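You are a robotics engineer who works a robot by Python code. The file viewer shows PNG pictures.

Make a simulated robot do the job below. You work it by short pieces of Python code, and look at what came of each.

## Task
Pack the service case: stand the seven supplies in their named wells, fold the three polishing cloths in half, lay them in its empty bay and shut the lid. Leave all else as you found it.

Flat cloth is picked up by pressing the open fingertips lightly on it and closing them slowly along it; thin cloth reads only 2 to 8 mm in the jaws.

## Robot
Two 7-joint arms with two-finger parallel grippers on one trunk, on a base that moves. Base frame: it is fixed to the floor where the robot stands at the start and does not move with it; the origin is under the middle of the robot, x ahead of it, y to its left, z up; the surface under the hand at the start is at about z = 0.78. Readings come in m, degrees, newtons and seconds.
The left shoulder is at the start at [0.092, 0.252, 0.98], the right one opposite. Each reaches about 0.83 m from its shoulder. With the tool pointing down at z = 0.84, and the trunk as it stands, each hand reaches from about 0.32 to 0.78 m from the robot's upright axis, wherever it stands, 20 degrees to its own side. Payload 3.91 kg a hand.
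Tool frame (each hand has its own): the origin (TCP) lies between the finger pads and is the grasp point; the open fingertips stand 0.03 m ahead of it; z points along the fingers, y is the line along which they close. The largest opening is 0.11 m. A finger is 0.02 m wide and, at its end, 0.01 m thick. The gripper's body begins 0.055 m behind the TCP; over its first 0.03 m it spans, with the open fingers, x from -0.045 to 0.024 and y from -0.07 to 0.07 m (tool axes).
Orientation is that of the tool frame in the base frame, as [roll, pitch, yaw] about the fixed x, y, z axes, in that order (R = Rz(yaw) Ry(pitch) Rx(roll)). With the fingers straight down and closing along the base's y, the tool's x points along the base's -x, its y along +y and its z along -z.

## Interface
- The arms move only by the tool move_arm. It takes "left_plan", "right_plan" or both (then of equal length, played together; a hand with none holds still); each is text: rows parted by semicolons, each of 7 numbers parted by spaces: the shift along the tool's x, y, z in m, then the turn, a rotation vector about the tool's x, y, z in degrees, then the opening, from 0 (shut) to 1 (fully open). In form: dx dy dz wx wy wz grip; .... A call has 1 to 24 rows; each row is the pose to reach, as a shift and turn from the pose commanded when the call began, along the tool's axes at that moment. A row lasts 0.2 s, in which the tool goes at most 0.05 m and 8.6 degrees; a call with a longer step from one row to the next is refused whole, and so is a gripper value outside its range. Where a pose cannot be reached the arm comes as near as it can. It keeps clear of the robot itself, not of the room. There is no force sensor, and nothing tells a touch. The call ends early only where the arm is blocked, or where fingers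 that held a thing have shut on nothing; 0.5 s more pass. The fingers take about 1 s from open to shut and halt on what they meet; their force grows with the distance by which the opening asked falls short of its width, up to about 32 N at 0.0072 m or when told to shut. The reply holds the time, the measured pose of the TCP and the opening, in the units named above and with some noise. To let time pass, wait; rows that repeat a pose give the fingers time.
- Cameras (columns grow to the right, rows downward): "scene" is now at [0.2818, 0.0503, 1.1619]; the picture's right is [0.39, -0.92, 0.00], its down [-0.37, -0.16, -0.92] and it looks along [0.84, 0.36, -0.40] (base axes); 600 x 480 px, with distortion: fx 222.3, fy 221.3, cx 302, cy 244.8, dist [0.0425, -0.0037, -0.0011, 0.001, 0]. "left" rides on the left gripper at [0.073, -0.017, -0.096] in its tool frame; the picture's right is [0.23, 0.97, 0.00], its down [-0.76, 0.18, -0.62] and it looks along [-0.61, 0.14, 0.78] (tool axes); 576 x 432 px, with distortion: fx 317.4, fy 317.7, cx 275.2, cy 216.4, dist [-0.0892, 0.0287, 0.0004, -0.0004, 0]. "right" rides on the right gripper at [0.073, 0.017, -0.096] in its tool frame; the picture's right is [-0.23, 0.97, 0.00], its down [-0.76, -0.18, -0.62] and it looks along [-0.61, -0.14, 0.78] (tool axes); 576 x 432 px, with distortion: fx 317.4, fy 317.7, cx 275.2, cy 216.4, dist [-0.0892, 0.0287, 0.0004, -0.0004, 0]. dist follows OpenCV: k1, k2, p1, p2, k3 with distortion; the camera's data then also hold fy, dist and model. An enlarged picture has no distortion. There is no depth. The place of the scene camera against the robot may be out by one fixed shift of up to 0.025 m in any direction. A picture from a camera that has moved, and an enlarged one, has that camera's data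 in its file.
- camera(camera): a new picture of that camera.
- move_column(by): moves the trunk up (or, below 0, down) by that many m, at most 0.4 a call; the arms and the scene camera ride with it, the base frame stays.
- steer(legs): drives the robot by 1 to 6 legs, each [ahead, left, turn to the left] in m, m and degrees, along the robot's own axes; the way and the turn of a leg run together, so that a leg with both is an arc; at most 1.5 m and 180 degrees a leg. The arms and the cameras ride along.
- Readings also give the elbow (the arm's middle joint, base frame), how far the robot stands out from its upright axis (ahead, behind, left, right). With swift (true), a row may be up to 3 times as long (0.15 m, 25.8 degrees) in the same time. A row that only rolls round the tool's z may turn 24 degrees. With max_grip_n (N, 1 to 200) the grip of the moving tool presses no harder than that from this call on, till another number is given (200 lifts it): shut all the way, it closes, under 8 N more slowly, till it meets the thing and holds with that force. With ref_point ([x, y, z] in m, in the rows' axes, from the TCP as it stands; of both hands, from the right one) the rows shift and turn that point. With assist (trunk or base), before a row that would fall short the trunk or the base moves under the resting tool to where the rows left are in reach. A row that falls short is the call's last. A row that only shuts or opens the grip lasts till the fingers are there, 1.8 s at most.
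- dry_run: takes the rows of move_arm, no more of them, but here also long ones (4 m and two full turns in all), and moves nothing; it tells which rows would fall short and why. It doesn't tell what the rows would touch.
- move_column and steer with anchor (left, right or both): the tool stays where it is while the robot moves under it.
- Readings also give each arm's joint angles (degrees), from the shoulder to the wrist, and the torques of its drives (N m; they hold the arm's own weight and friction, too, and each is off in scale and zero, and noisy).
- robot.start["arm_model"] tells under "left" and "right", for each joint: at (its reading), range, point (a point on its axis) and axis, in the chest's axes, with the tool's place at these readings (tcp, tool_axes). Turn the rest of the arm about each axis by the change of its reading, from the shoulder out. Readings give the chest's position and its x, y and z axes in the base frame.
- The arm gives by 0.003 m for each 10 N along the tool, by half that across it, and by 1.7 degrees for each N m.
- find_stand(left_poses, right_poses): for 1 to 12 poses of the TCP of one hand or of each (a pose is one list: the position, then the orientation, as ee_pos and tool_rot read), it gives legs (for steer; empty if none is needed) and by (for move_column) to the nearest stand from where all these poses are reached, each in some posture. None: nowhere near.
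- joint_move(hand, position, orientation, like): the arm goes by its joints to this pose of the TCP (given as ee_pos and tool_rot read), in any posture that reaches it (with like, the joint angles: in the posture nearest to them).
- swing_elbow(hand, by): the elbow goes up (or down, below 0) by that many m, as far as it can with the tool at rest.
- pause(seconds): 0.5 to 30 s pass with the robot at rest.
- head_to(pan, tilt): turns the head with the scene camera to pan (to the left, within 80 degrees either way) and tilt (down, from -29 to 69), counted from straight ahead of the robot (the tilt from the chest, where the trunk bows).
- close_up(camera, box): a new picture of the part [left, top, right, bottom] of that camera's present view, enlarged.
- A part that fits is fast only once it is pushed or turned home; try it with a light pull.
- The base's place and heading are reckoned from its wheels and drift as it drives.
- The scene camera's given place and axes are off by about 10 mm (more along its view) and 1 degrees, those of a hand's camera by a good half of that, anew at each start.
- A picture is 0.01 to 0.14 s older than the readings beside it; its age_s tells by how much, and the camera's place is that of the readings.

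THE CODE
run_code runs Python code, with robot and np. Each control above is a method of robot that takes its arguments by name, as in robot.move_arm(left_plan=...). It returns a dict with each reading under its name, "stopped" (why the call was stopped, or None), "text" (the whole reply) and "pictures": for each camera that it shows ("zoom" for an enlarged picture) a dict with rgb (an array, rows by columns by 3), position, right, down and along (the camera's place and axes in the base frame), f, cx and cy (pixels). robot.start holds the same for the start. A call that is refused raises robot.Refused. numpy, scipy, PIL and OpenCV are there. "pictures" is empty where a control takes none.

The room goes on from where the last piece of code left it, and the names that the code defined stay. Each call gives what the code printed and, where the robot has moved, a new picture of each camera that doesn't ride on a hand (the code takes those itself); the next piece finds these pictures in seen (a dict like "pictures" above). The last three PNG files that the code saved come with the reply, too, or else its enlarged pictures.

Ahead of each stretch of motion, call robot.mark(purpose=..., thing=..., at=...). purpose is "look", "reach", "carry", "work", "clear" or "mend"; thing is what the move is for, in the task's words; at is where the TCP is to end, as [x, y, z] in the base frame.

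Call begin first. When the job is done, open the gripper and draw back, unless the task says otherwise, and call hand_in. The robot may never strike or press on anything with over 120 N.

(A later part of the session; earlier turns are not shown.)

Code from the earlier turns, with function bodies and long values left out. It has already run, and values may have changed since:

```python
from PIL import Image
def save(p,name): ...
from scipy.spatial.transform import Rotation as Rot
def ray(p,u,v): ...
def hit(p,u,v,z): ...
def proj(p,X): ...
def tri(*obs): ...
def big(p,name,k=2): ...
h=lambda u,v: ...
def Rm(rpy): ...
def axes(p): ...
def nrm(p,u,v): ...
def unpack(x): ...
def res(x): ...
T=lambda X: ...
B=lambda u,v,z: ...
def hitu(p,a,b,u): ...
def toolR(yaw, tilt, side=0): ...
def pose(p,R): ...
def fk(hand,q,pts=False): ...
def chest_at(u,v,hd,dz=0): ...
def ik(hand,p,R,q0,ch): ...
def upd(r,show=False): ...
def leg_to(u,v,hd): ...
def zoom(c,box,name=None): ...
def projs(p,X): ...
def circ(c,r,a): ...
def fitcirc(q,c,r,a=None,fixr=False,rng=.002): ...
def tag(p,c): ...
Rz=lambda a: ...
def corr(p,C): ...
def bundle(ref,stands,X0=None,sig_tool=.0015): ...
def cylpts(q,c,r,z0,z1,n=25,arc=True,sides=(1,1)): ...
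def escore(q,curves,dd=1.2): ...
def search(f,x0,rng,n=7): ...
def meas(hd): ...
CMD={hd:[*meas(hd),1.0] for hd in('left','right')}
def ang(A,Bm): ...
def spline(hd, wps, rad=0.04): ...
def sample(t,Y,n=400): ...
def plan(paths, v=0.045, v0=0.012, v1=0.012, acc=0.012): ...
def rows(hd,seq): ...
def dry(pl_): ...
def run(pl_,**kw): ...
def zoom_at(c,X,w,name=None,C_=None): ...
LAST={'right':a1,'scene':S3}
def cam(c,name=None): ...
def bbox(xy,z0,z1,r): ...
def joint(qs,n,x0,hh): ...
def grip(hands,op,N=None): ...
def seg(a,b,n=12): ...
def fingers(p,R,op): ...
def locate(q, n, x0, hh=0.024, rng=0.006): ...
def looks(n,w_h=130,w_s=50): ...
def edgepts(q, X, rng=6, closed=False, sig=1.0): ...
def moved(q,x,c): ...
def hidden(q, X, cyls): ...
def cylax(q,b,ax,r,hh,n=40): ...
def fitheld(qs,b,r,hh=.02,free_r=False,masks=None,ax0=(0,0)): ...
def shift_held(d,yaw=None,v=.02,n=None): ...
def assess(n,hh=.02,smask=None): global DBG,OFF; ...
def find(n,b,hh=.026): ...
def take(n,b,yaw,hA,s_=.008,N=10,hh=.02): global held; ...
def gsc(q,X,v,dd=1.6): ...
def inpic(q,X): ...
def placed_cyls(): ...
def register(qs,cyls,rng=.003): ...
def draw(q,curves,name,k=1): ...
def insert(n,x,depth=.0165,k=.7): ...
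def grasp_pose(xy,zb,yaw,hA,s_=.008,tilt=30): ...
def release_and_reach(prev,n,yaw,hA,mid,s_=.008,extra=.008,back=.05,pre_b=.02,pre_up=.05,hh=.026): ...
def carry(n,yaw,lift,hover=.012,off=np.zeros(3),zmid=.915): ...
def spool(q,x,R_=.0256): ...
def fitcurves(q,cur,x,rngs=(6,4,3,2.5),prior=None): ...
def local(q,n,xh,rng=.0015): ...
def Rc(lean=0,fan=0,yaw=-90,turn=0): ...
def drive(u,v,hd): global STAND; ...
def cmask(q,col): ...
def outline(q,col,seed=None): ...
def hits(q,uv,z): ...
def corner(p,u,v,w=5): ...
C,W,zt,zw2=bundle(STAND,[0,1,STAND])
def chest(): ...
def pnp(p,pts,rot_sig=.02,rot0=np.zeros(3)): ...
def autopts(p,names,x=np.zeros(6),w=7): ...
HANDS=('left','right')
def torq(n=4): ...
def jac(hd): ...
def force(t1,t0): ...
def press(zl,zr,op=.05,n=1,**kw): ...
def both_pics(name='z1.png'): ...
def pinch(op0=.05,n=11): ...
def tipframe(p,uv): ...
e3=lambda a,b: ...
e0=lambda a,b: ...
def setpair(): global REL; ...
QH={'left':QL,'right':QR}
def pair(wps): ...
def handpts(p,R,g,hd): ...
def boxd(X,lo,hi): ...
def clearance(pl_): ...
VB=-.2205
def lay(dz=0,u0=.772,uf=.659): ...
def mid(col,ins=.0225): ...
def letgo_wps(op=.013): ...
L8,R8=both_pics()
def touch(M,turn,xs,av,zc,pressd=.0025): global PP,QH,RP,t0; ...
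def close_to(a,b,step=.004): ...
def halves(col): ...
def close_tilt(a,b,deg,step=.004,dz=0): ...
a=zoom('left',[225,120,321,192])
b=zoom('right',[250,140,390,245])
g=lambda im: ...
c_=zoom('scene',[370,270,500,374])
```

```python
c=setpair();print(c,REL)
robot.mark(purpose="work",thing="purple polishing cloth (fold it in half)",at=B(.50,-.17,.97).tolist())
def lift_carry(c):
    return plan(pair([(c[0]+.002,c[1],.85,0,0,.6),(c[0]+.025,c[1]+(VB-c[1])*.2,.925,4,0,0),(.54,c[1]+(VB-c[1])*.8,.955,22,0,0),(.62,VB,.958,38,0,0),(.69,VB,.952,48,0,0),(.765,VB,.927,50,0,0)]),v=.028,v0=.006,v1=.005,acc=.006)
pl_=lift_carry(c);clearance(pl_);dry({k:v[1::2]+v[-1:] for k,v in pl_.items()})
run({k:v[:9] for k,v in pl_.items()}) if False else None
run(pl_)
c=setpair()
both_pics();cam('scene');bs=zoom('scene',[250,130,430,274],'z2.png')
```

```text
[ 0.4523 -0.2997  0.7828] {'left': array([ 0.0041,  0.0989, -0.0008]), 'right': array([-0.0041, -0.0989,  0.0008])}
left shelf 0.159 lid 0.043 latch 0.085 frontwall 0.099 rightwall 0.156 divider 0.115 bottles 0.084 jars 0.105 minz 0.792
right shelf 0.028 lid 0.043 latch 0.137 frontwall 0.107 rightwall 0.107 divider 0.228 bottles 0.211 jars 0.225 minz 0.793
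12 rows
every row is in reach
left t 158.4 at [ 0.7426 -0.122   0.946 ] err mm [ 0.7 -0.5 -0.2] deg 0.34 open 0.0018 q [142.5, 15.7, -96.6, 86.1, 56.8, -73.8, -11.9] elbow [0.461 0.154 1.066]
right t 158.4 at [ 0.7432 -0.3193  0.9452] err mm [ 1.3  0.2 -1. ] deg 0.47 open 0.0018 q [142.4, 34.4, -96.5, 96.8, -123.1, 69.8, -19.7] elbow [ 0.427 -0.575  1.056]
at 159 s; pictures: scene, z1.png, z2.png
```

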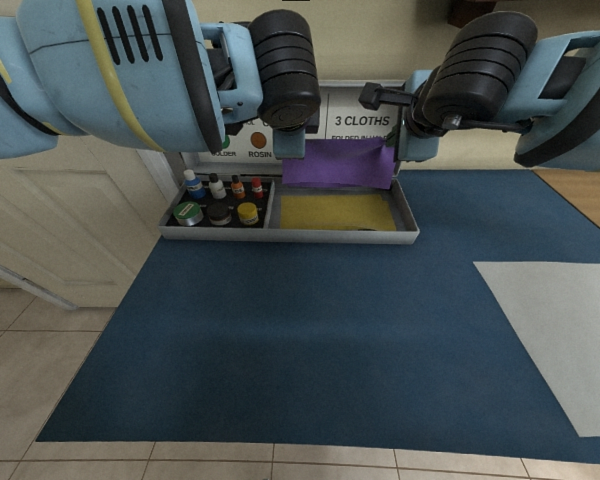

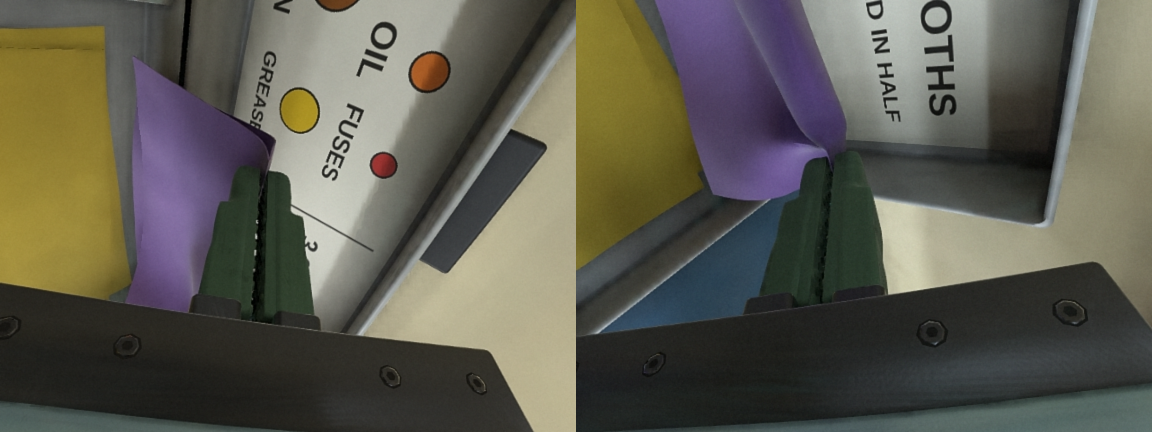

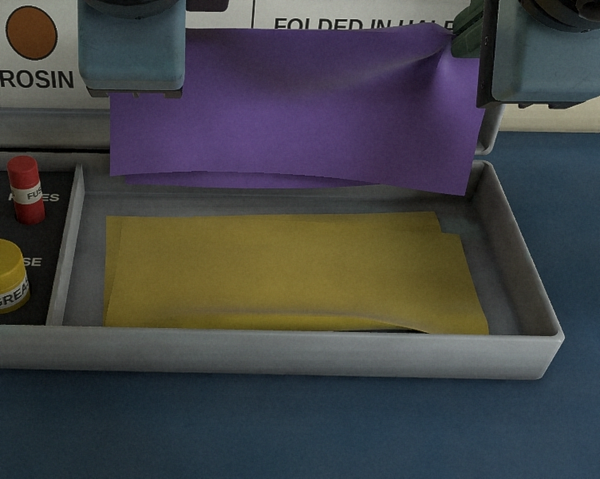

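```python
a,b=LAST['left'],LAST['right'];qs=corr(bs,C)
ql=moved(corr(a,C),np.r_[B(-.0035,.001,.007),0,0,0],a['tool'][0]);qr=moved(corr(b,C),np.r_[B(-.006,0.001,.006),0,0,0],b['tool'][0])
for n,o in dict(nl=[(qs,110,175),(ql,133,57)],nr=[(qs,466,195),(qr,135,194)],ybl=[(qs,106,216),(ql,104,27)]).items():
    X,r=tri(*o);print(n,T(X),r)
for uv in[(106,216),(122,218),(436,211),(459,235),(488,333),(104,326)]:print(T(hit(qs,*uv,.797)))
g=lambda im:(255*(im/255.)**.6).astype(np.uint8)
z=zoom('right',[50,60,310,255]);Image.fromarray(g(z['rgb'])).save('z1.png')
z=zoom('scene',[350,125,420,200]);Image.fromarray(g(z['rgb'])).save('z2.png')
```

```text
nl [ 0.7621 -0.0963  0.8279] [0.0019, 0.0019]
nr [ 0.7374 -0.3389  0.8326] [0.0, 0.0]
ybl [ 0.7661 -0.0904  0.7886] [0.0018, 0.0018]
[ 0.7536 -0.0906  0.797 ]
[ 0.7516 -0.1025  0.797 ]
[ 0.7667 -0.3341  0.797 ]
[ 0.7393 -0.3451  0.797 ]
[ 0.6425 -0.3423  0.797 ]
[ 0.6417 -0.0989  0.797 ]
at 159 s; pictures: z1.png, z2.png
```

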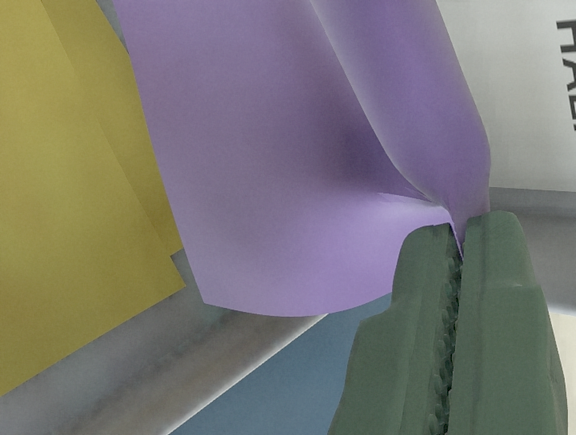

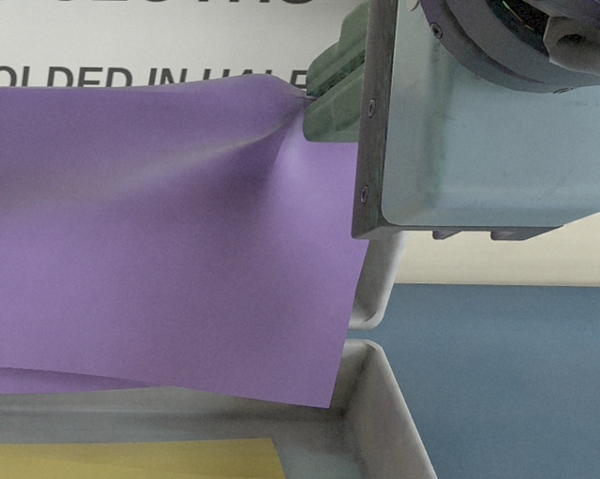

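```python
robot.mark(purpose="carry",thing="folded purple cloth to the bay",at=B(.647,VB+.1,.833).tolist())
VB=-.219
pl_=plan(pair([(.781,VB,.915,50,0,0),(.777,VB,.897,50,0,0),(.76,VB,.889,49,0,0),(.732,VB,.880,47,0,0)]),v=.014,v0=.006,v1=.006,acc=.004);clearance(pl_)
run(pl_)
def look3():
    a=cam('left');b=cam('right');Image.fromarray(g(np.hstack([a['rgb'],b['rgb']]))).save('z1.png');cam('scene');z=zoom('scene',[250,130,430,274]);Image.fromarray(g(z['rgb'])).save('z2.png');return z
bs=look3()
```

```text
left shelf 0.159 lid 0.025 latch 0.074 frontwall 0.068 rightwall 0.210 divider 0.072 bottles 0.061 jars 0.071 minz 0.880
right shelf 0.038 lid 0.025 latch 0.122 frontwall 0.068 rightwall 0.066 divider 0.195 bottles 0.190 jars 0.196 minz 0.880
left t 161.4 at [ 0.7109 -0.1201  0.9001] err mm [ 0.9  0.1 -0.3] deg 0.19 open 0.0018 q [140.1, 17.9, -98.4, 94.2, 55.3, -75.6, -5.9] elbow [0.462 0.167 1.05 ]
right t 161.4 at [ 0.7108 -0.3179  0.8993] err mm [ 0.8 -0.  -1.1] deg 0.47 open 0.0018 q [140.1, 36.8, -98.6, 104.6, -125.5, 71.4, -13.8] elbow [ 0.424 -0.588  1.04 ]
at 161 s; pictures: scene, z1.png, z2.png
```

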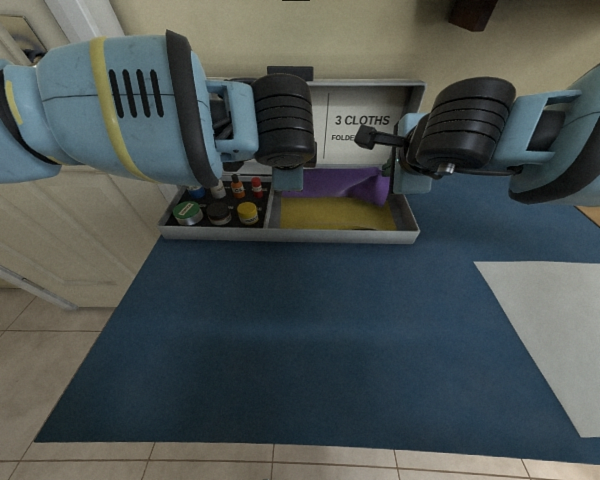

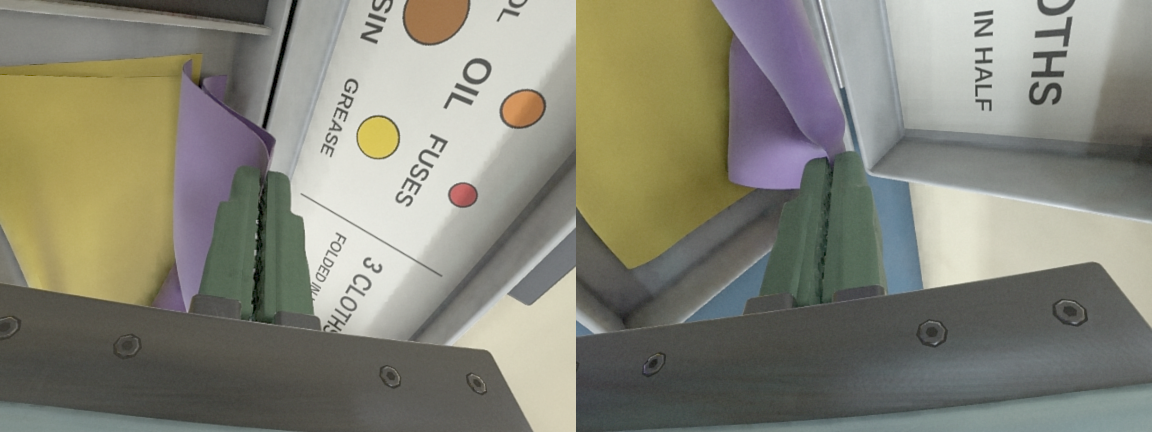

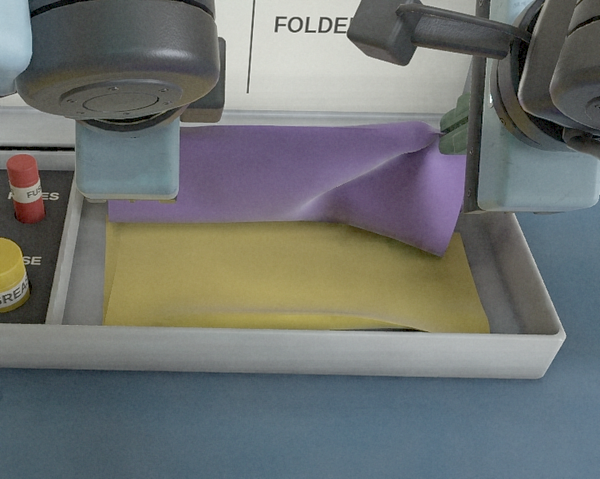

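```python
z=zoom('right',[110,20,350,200]);Image.fromarray(g(z['rgb'])).resize((1152,870),Image.BICUBIC).save('z1.png')
z2_=zoom('scene',[335,165,405,221]);Image.fromarray(g(z2_['rgb'])).resize((1200,958),Image.BICUBIC).save('z2.png')
z3_=zoom('left',[130,230,250,320]);Image.fromarray(g(z3_['rgb'])).save('z3.png')
```

```text
at 161 s; pictures: z1.png, z2.png, z3.png
```

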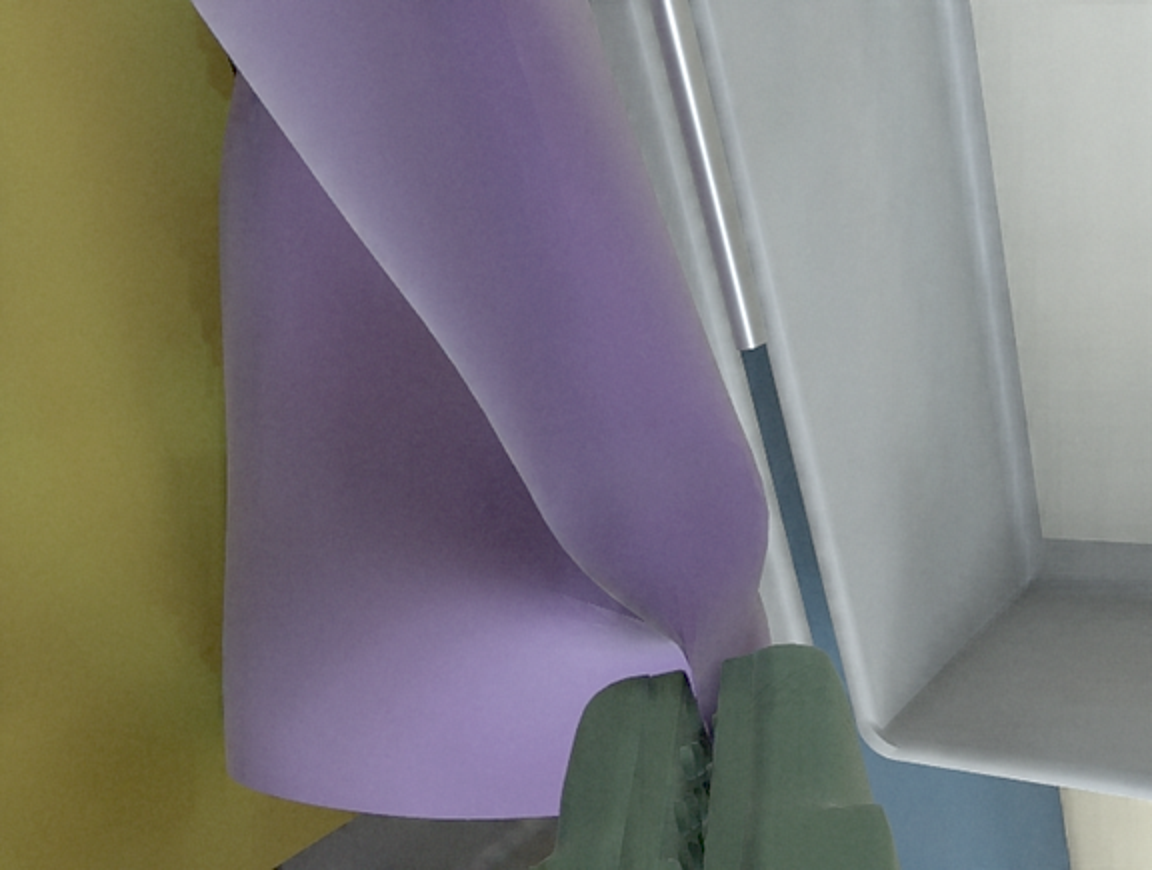

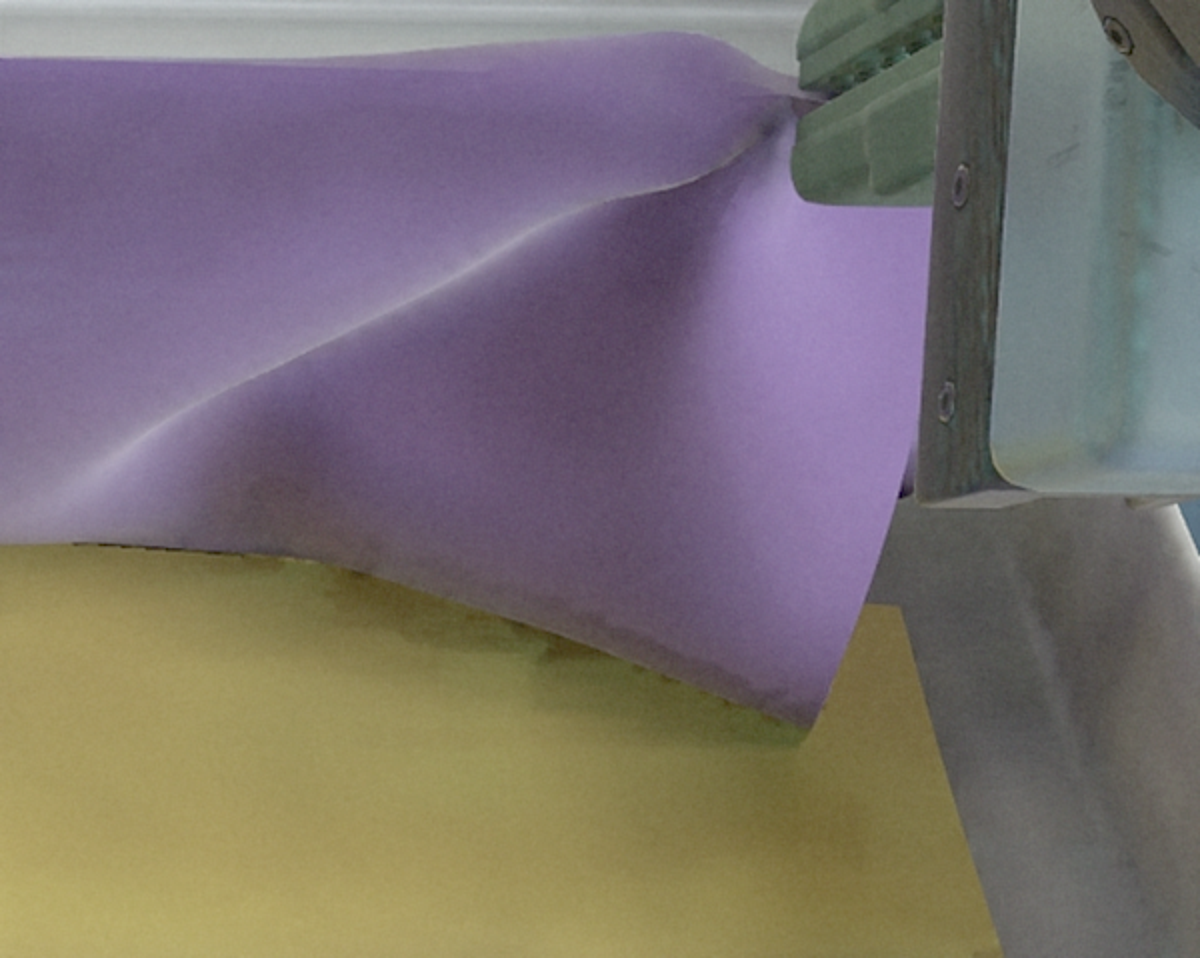

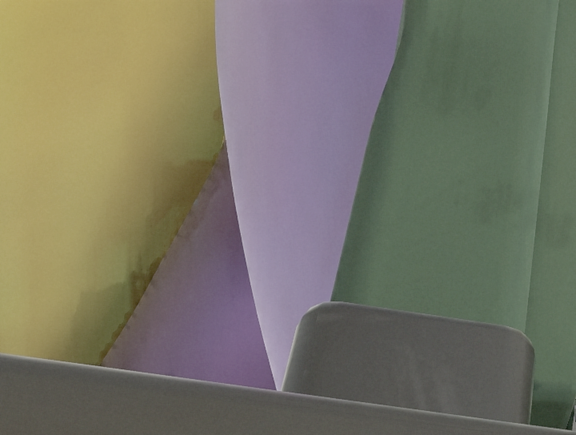

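```python
robot.mark(purpose="mend",thing="folded purple cloth (corner turned the wrong way)",at=B(.75,VB+.1,.945).tolist())
pl_=plan(pair([(.75,VB,.915,56,0,0),(.775,VB,.935,68,0,0)]),v=.02,v0=.008,v1=.005,acc=.005);clearance(pl_);dry(pl_)
run(pl_)
bs=look3()
```

```text
left shelf 0.176 lid 0.037 latch 0.074 frontwall 0.072 rightwall 0.211 divider 0.077 bottles 0.062 jars 0.073 minz 0.886
right shelf 0.053 lid 0.037 latch 0.154 frontwall 0.072 rightwall 0.071 divider 0.198 bottles 0.197 jars 0.198 minz 0.886
9 rows
every row is in reach
left t 163.8 at [ 0.7475 -0.12    0.9461] err mm [ 0.4  0.4 -0. ] deg 0.21 open 0.0021 q [141.3, 17.5, -101.9, 94.5, 33.8, -73.0, 2.9] elbow [0.461 0.165 1.055]
right t 163.8 at [ 0.7481 -0.3178  0.9453] err mm [ 1.   0.  -0.9] deg 0.58 open 0.0018 q [139.7, 36.7, -100.0, 104.7, -148.6, 67.2, -4.5] elbow [ 0.424 -0.587  1.037]
at 164 s; pictures: scene, z1.png, z2.png
```

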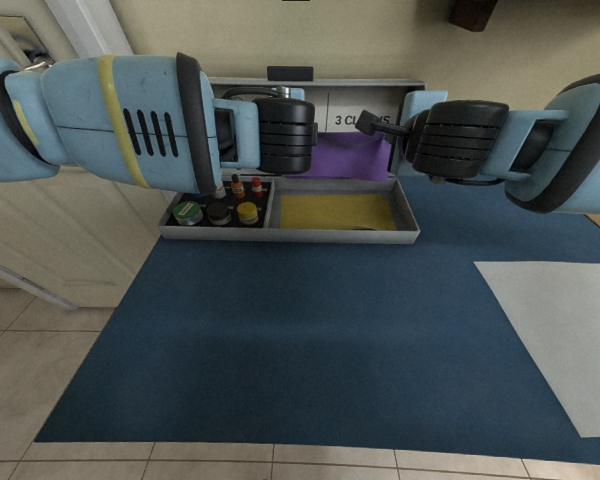

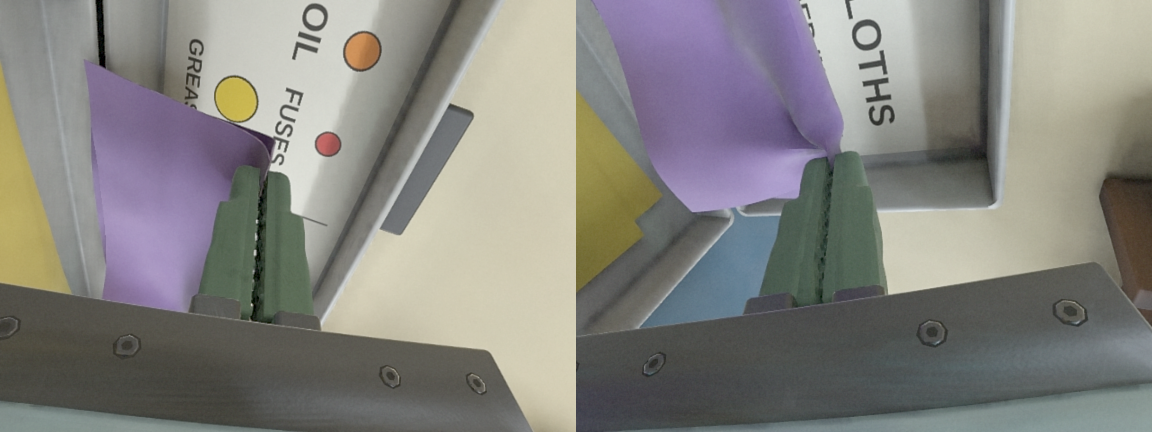

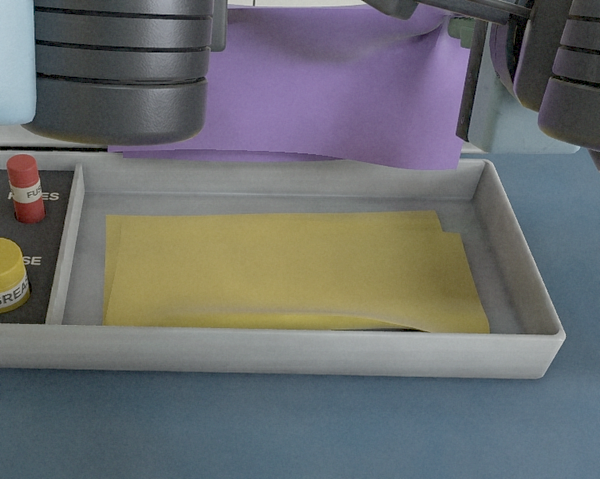

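```python
a,b=LAST['left'],LAST['right'];qs=corr(bs,C)
ql=moved(corr(a,C),np.r_[B(-.0035,.001,.007),0,0,0],a['tool'][0]);qr=moved(corr(b,C),np.r_[B(-.006,0.001,.006),0,0,0],b['tool'][0])
for n,o in dict(nl=[(qs,107,152),(ql,84,59)],nr=[(qs,458,167),(qr,118,212)],nr2=[(qs,410,169),(qr,77,163)]).items():
    X,r=tri(*o);print(n,T(X),r)
```

```text
nl [ 0.7743 -0.0935  0.8378] [0.0019, 0.0019]
nr [ 0.7632 -0.3385  0.8364] [0.001, 0.001]
nr2 [ 0.7597 -0.3028  0.836 ] [0.001, 0.001]
at 164 s; pictures: none, as the robot has not moved
```

```python
robot.mark(purpose="carry",thing="folded purple cloth to the bay",at=B(.647,VB+.1,.833).tolist())
pl_=plan(pair([(.774,VB,.912,68,0,0),(.768,VB,.898,68,0,0),(.75,VB,.889,67,0,0),(.724,VB,.874,63,0,0)]),v=.014,v0=.006,v1=.006,acc=.004);clearance(pl_)
run(pl_)
bs=look3()
```

```text
left shelf 0.179 lid 0.035 latch 0.078 frontwall 0.032 rightwall 0.195 divider 0.046 bottles 0.060 jars 0.050 minz 0.857
right shelf 0.062 lid 0.035 latch 0.154 frontwall 0.032 rightwall 0.032 divider 0.174 bottles 0.183 jars 0.179 minz 0.857
left t 166.2 at [ 0.6972 -0.1199  0.8874] err mm [-0.   0.4 -0.1] deg 0.15 open 0.0021 q [137.9, 19.2, -104.3, 104.8, 32.7, -78.6, 9.4] elbow [0.463 0.174 1.036]
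right t 166.2 at [ 0.6975 -0.3179  0.8864] err mm [ 0.2 -0.1 -1.1] deg 0.56 open 0.0018 q [134.7, 39.8, -101.1, 115.0, -151.0, 73.0, 0.0] elbow [ 0.419 -0.602  1.014]
at 167 s; pictures: scene, z1.png, z2.png
```

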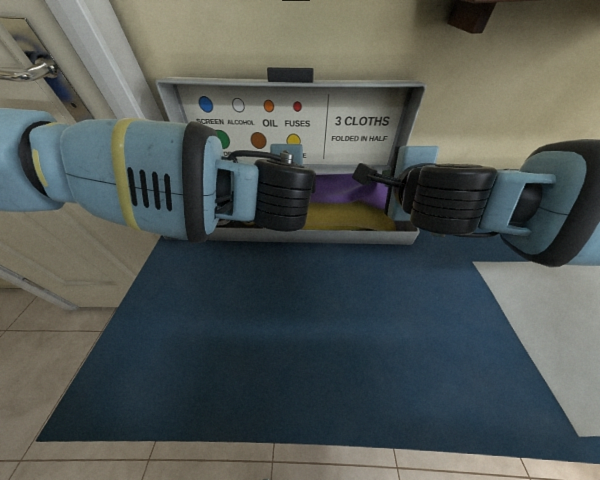

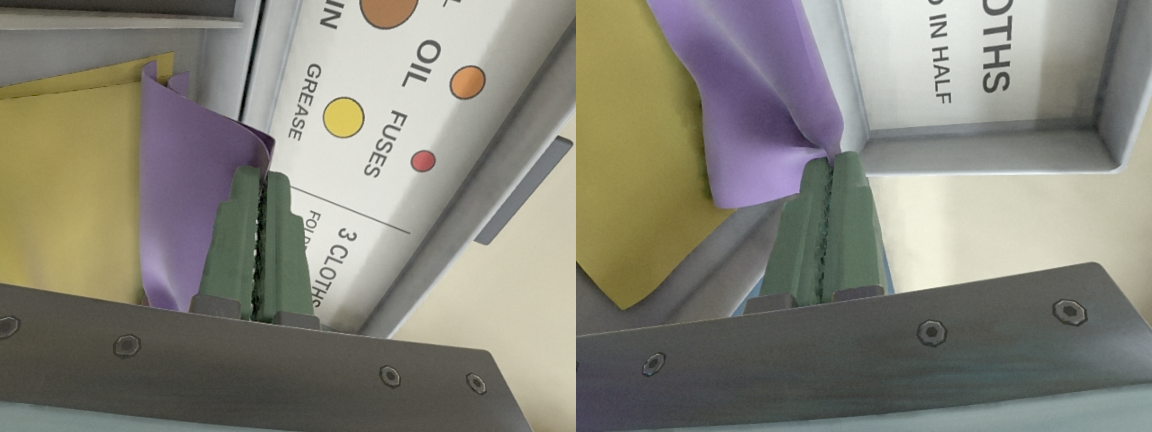

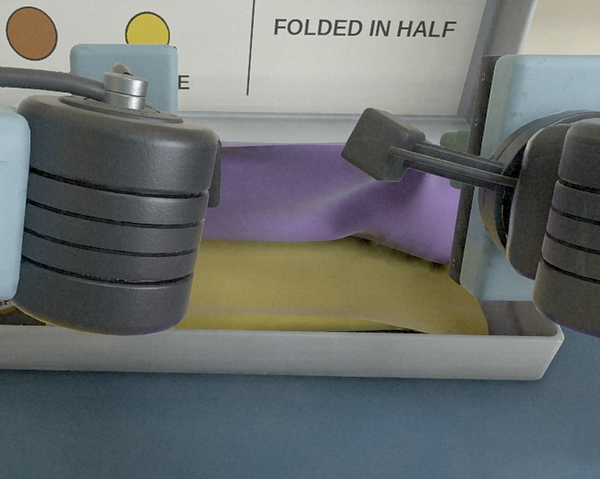

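```python
z=zoom('right',[30,50,330,275]);Image.fromarray(g(z['rgb'])).resize((1152,870),Image.BICUBIC).save('z1.png')
z2_=zoom('scene',[335,180,410,240]);Image.fromarray(g(z2_['rgb'])).resize((1200,958),Image.BICUBIC).save('z2.png')
z3_=zoom('left',[90,220,220,318]);Image.fromarray(g(z3_['rgb'])).save('z3.png')
```

```text
at 167 s; pictures: z1.png, z2.png, z3.png
```

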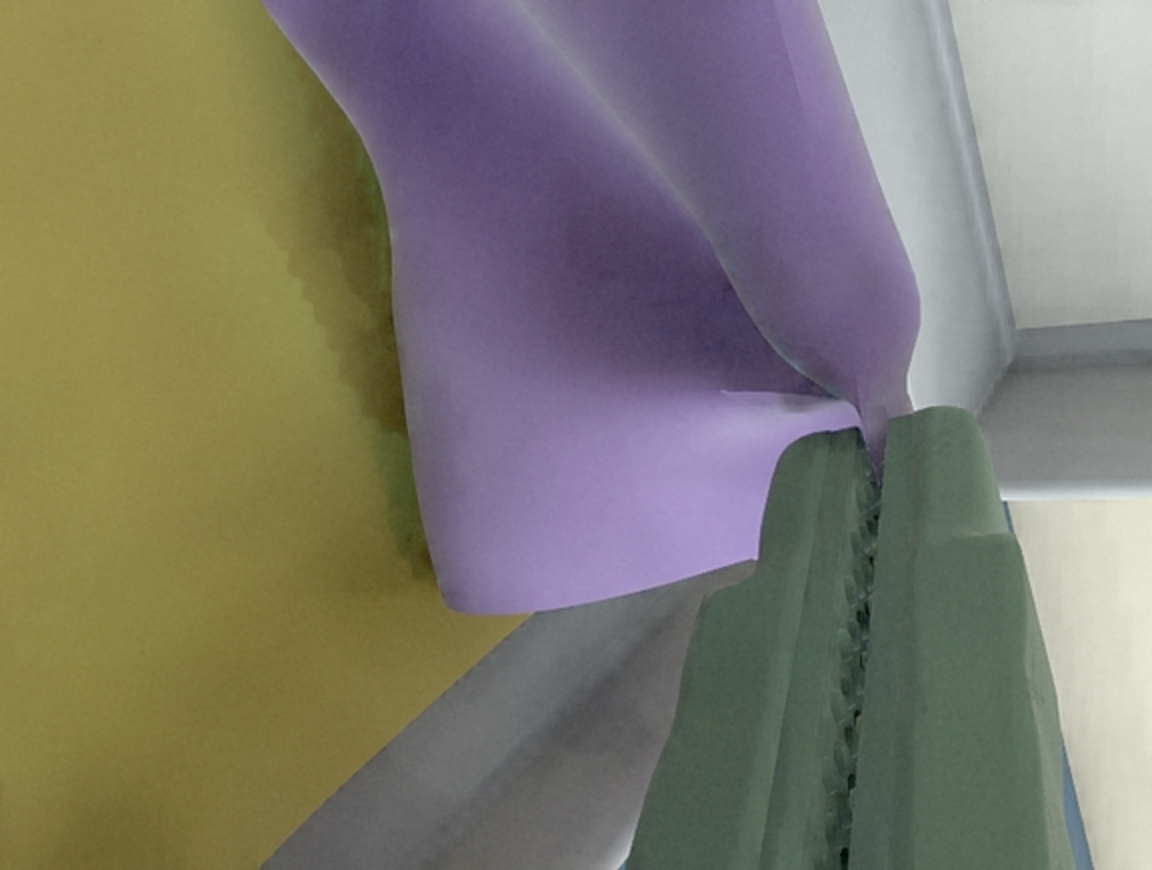

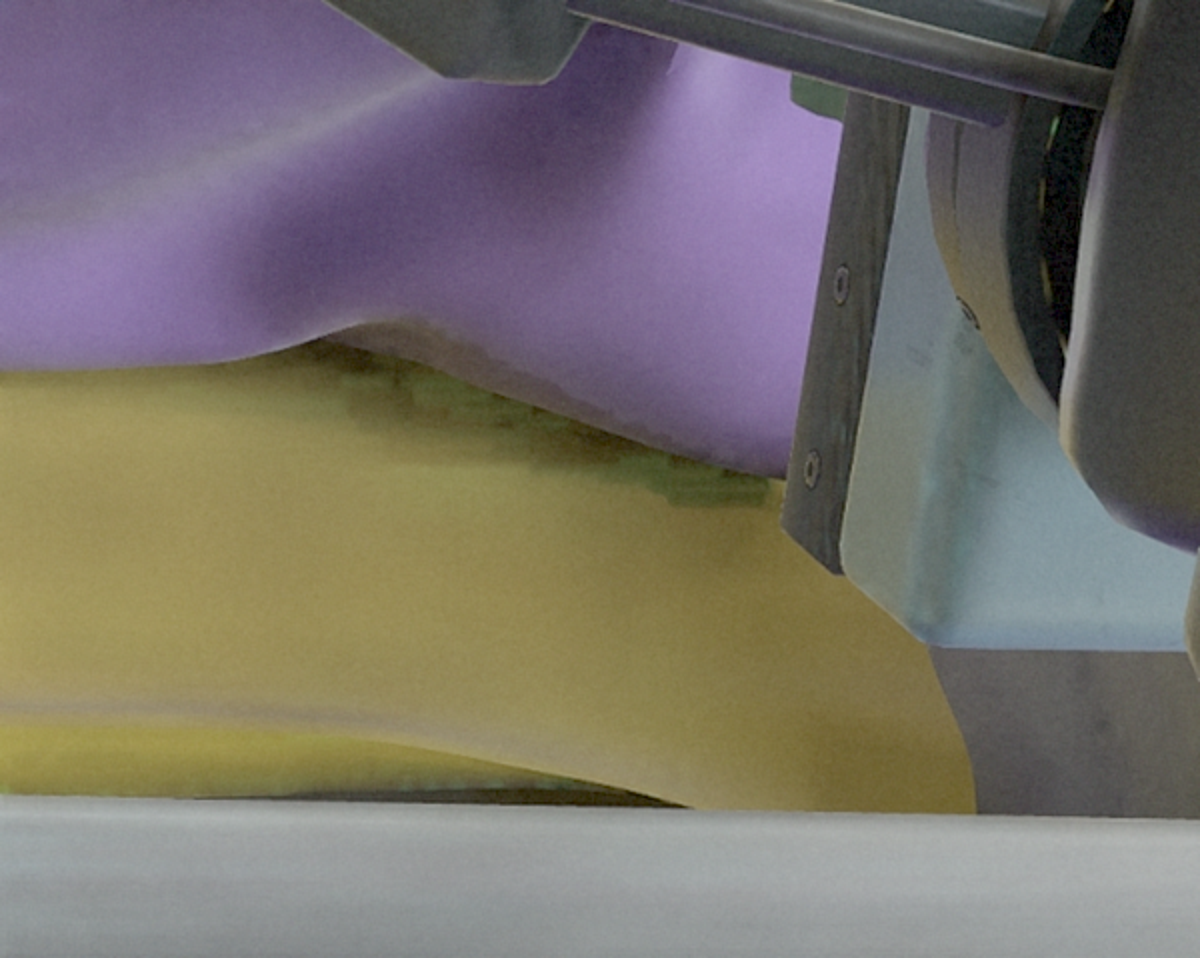

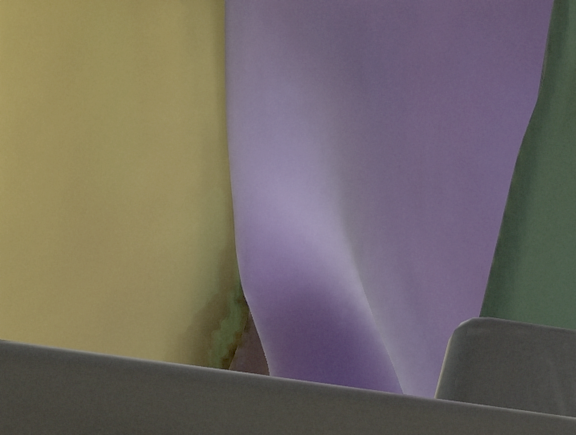

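```python
def hitv(q,a,b,v):
    o,d=ray(q,a,b);o=T(o);d=T(d);return o+d*(v-o[1])/d[1]
b=LAST['right'];off=np.r_[B(-.006,0.001,.006),0,0,0]
qr=moved(corr(b,C),off,b['tool'][0]);qz=moved(corr(z,C),off,b['tool'][0])
print('purple right edge',[hitv(qz,u/2,v/2,-.339).round(3) for u,v in[(445,605),(530,613),(750,560)]])
print('yellow right edge',[T(hit(qr,u,v,.797)).round(3) for u,v in[(46,311),(70,292),(100,258),(130,230),(158,208)]])
qs=corr(z2_,C);print('scene purple low',[T(hit(qs,u/2,v/2,.80)).round(3) for u,v in[(780,478),(550,410),(330,345),(100,372)]])
print('scene yellow edge',[hitv(qs,u/2,v/2,-.344).round(3) for u,v in[(930,650),(965,730),(975,810)]])
zz_=zoom('right',[0,170,200,320]);Image.fromarray(g(zz_['rgb'])).resize((1152,870),Image.BICUBIC).save('z1.png')
```

```text
purple right edge [array([ 0.711, -0.339,  0.79 ]), array([ 0.713, -0.339,  0.809]), array([ 0.731, -0.339,  0.84 ])]
yellow right edge [array([ 0.638, -0.343,  0.797]), array([ 0.651, -0.344,  0.797]), array([ 0.672, -0.342,  0.797]), array([ 0.695, -0.343,  0.797]), array([ 0.717, -0.345,  0.797])]
scene purple low [array([ 0.704, -0.329,  0.8  ]), array([ 0.718, -0.298,  0.8  ]), array([ 0.732, -0.268,  0.8  ]), array([ 0.725, -0.233,  0.8  ])]
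scene yellow edge [array([ 0.673, -0.344,  0.797]), array([ 0.655, -0.344,  0.799]), array([ 0.644, -0.344,  0.795])]
at 167 s; pictures: z1.png
```

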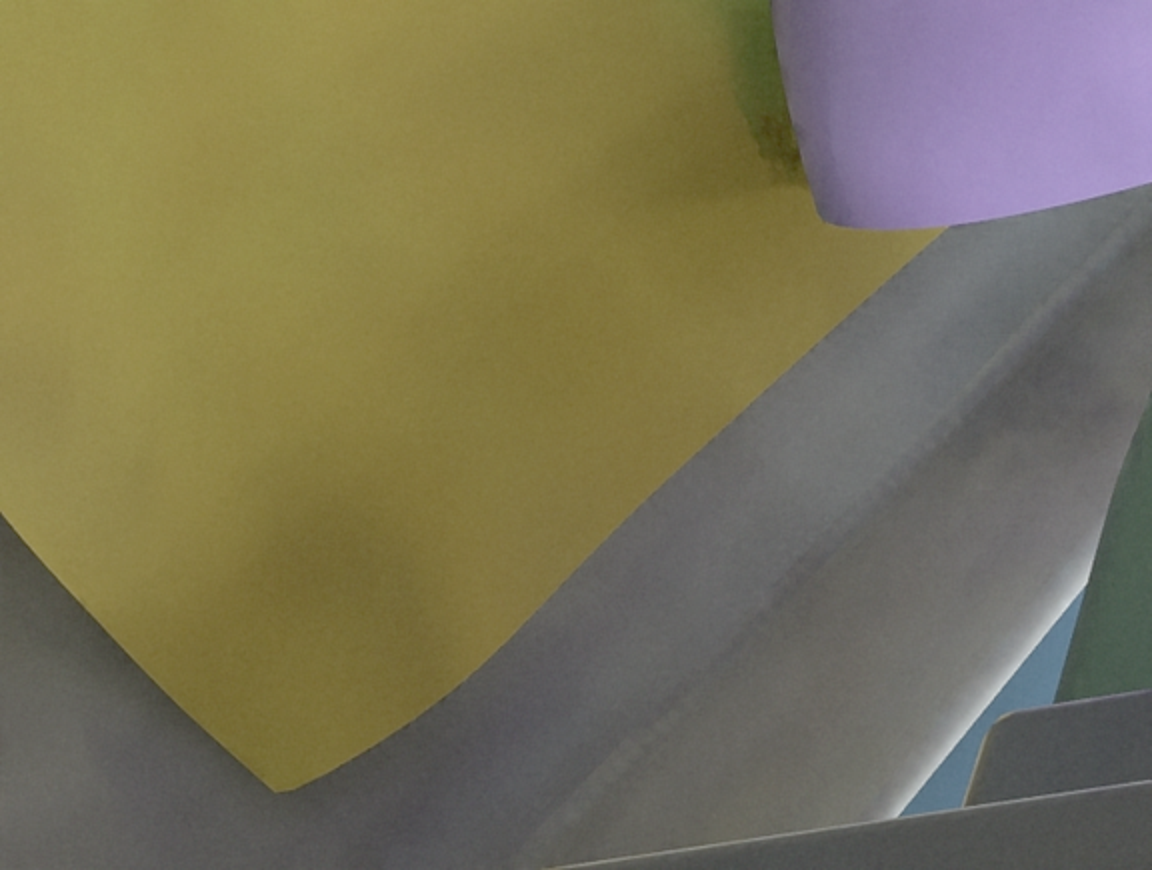

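```python
robot.mark(purpose="mend",thing="folded purple cloth (corner turned the wrong way)",at=B(.67,VB+.1,.905).tolist())
VB=-.218
pl_=plan(pair([(.72,VB,.925,55,0,0),(.68,VB,.958,42,0,0),(.60,VB,.958,30,0,0),(.578,VB,.925,27,0,0),(.59,VB,.897,26,0,0),(.64,VB,.889,26,0,0),(.682,VB,.870,26,0,0)]),v=.022,v0=.008,v1=.006,acc=.005);clearance(pl_);dry(pl_)
run(pl_)
bs=look3()
```

```text
left shelf 0.169 lid 0.078 latch 0.123 frontwall 0.041 rightwall 0.199 divider 0.054 bottles 0.061 jars 0.056 minz 0.866
right shelf 0.037 lid 0.078 latch 0.170 frontwall 0.041 rightwall 0.041 divider 0.179 bottles 0.197 jars 0.183 minz 0.866
20 rows
every row is in reach
left t 171.1 at [ 0.669  -0.1185  0.8969] err mm [ 0.3  0.5 -0. ] deg 0.21 open 0.0018 q [139.4, 17.6, -92.1, 89.7, 77.1, -83.5, -16.0] elbow [0.462 0.165 1.051]
right t 171.1 at [ 0.6699 -0.3173  0.8959] err mm [ 1.2 -0.5 -1. ] deg 0.14 open 0.0018 q [141.4, 35.4, -95.0, 99.6, -101.4, 80.4, -24.2] elbow [ 0.425 -0.579  1.052]
at 171 s; pictures: scene, z1.png, z2.png
```

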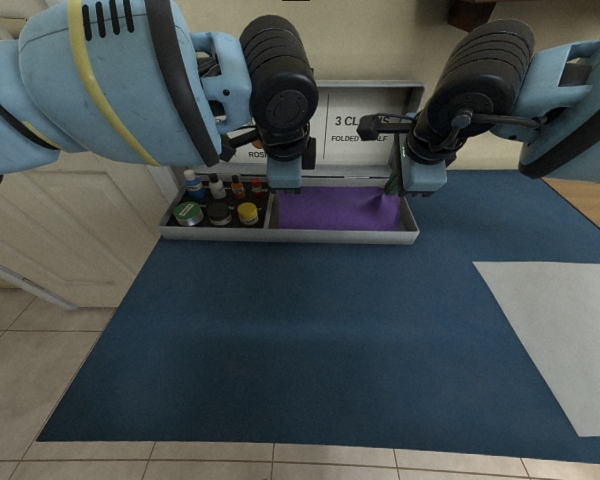

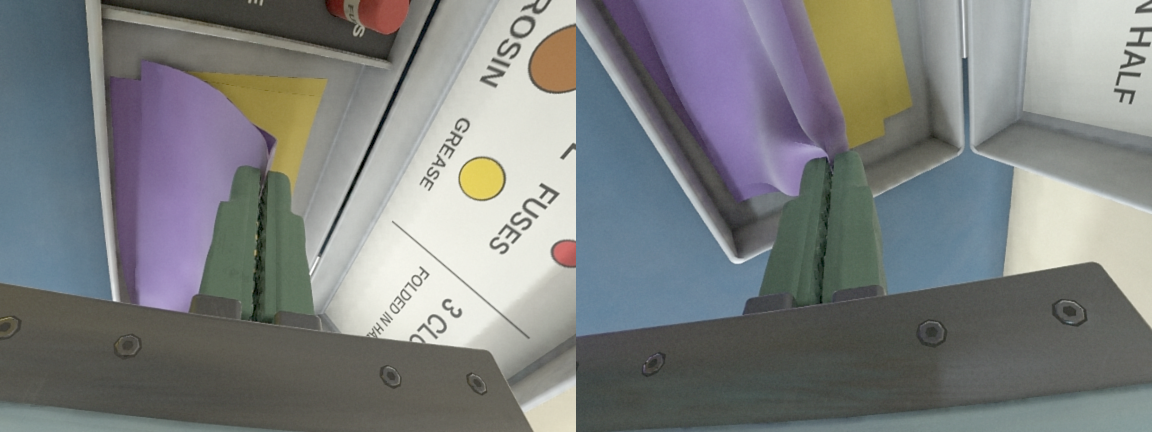

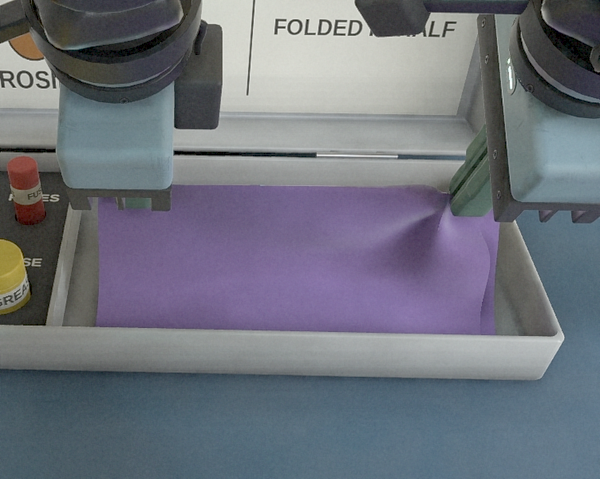

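```python
robot.mark(purpose="carry",thing="folded purple cloth to the bay",at=B(.744,VB+.1,.833).tolist())
pl_=plan(pair([(.72,VB,.84,26,0,0),(.745,VB,.817,26,0,0),(.758,VB,.807,26,0,0)]),v=.018,v0=.008,v1=.005,acc=.004);clearance(pl_)
run(pl_)
bs=look3()
```

```text
left shelf 0.176 lid 0.027 latch 0.080 frontwall 0.046 rightwall 0.192 divider 0.038 bottles 0.045 jars 0.048 minz 0.809
right shelf 0.034 lid 0.028 latch 0.121 frontwall 0.047 rightwall 0.035 divider 0.165 bottles 0.165 jars 0.173 minz 0.810
left t 173.5 at [ 0.7452 -0.1186  0.834 ] err mm [0.4 0.4 0.1] deg 0.24 open 0.0018 q [132.9, 11.1, -95.8, 70.0, 74.3, -74.4, -27.0] elbow [0.474 0.127 1.013]
right t 173.5 at [ 0.7454 -0.318   0.8328] err mm [ 0.7 -1.1 -1.1] deg 0.21 open 0.0018 q [133.9, 28.4, -97.1, 81.2, -105.0, 71.8, -33.3] elbow [ 0.45  -0.544  1.014]
at 173 s; pictures: scene, z1.png, z2.png
```

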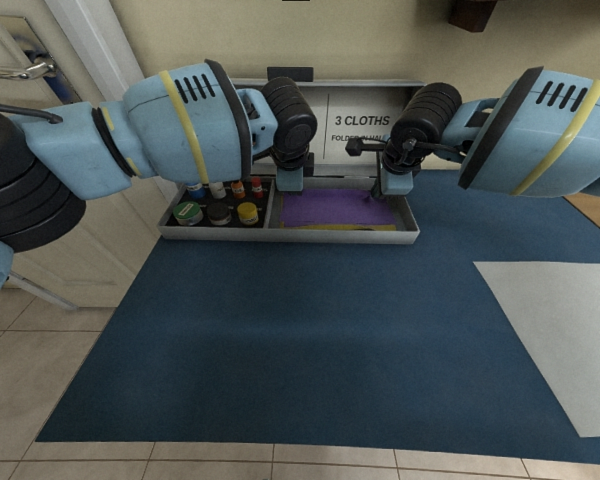

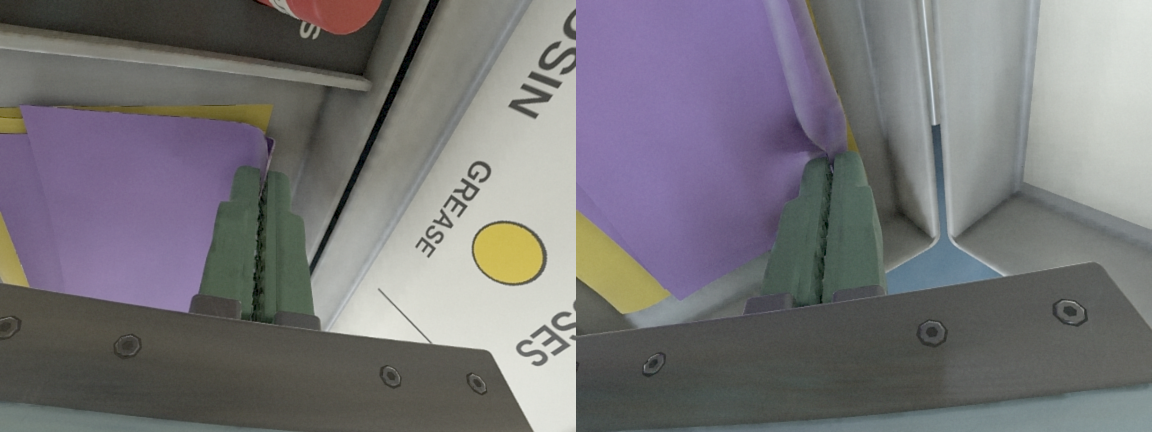

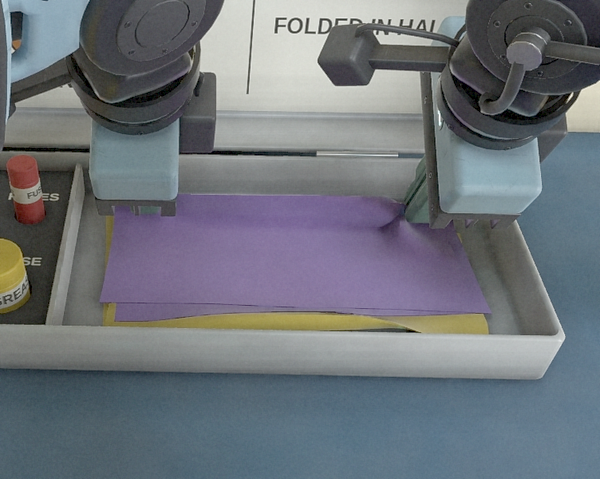

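```python
q=corr(R8,C)
for uv in[(3,290),(30,315),(55,325),(2,105),(2,280)]:print('floor',T(hit(q,*uv,0)).round(2))
robot.mark(purpose="clear",thing="folded purple cloth",at=B(.70,VB+.1,.90).tolist())
def letgo_back(op=.02):
    out={k:(CMD[k][0]+B(.0068,0,.0035),CMD[k][1]) for k in HANDS}
    run({k:[(CMD[k][0]+(out[k][0]-CMD[k][0])*t,out[k][1],op*t/.11) for t in(.4,.75,1,1)] for k in HANDS})
    return {k:[(p+B(-.001,0,.02),R,op),(p+B(-.03,0,.06),R,op+.004)] for k,(p,R) in out.items()}
w=letgo_back()
M=dict(left=np.array([.452,-.20]),right=np.array([.452,-.399]))
for k in HANDS:w[k]+=[(B(*(M[k]+[.11,.04]),.91),QH[k]@Rc(12),.05),(B(*M[k],.885),QH[k]@Rc(0),.05)]
pl_=plan(w,v=.04,v0=.008,v1=.012,acc=.008);clearance(pl_);dry(pl_)
run({k:v[:5] for k,v in pl_.items()});bs=look3()
```

```text
floor [-1.21 -1.16  0.  ]
floor [-1.24 -1.38  0.  ]
floor [-1.17 -1.5   0.  ]
floor [-0.44 -0.4   0.  ]
floor [-1.15 -1.09  0.  ]
left t 174.3 at [ 0.7521 -0.1189  0.8371] err mm [ 0.6  0.1 -0.3] deg 0.24 open 0.0198 q [132.9, 10.2, -95.4, 67.6, 74.6, -74.3, -28.6] elbow [0.475 0.122 1.013]
right t 174.3 at [ 0.752  -0.3169  0.8364] err mm [ 0.4 -0.1 -1. ] deg 0.21 open 0.0198 q [133.9, 27.3, -96.8, 78.9, -104.1, 72.0, -34.9] elbow [ 0.453 -0.538  1.015]
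left shelf 0.164 lid 0.014 latch 0.063 frontwall 0.051 rightwall 0.196 divider 0.038 bottles 0.051 jars 0.053 minz 0.816
right shelf 0.004 lid 0.014 latch 0.104 frontwall 0.051 rightwall 0.038 divider 0.171 bottles 0.167 jars 0.178 minz 0.816
13 rows
every row is in reach
left t 175.9 at [ 0.6814 -0.1243  0.9041] err mm [ 1.5  0.6 -0. ] deg 0.13 open 0.0321 q [140.3, 15.3, -91.9, 84.0, 80.3, -83.9, -19.8] elbow [0.464 0.152 1.055]
right t 175.9 at [ 0.6814 -0.3234  0.9029] err mm [ 1.5 -0.4 -1.2] deg 0.43 open 0.0321 q [142.2, 34.4, -94.6, 95.1, -98.3, 81.5, -28.4] elbow [ 0.428 -0.575  1.054]
at 176 s; pictures: scene, z1.png, z2.png
```

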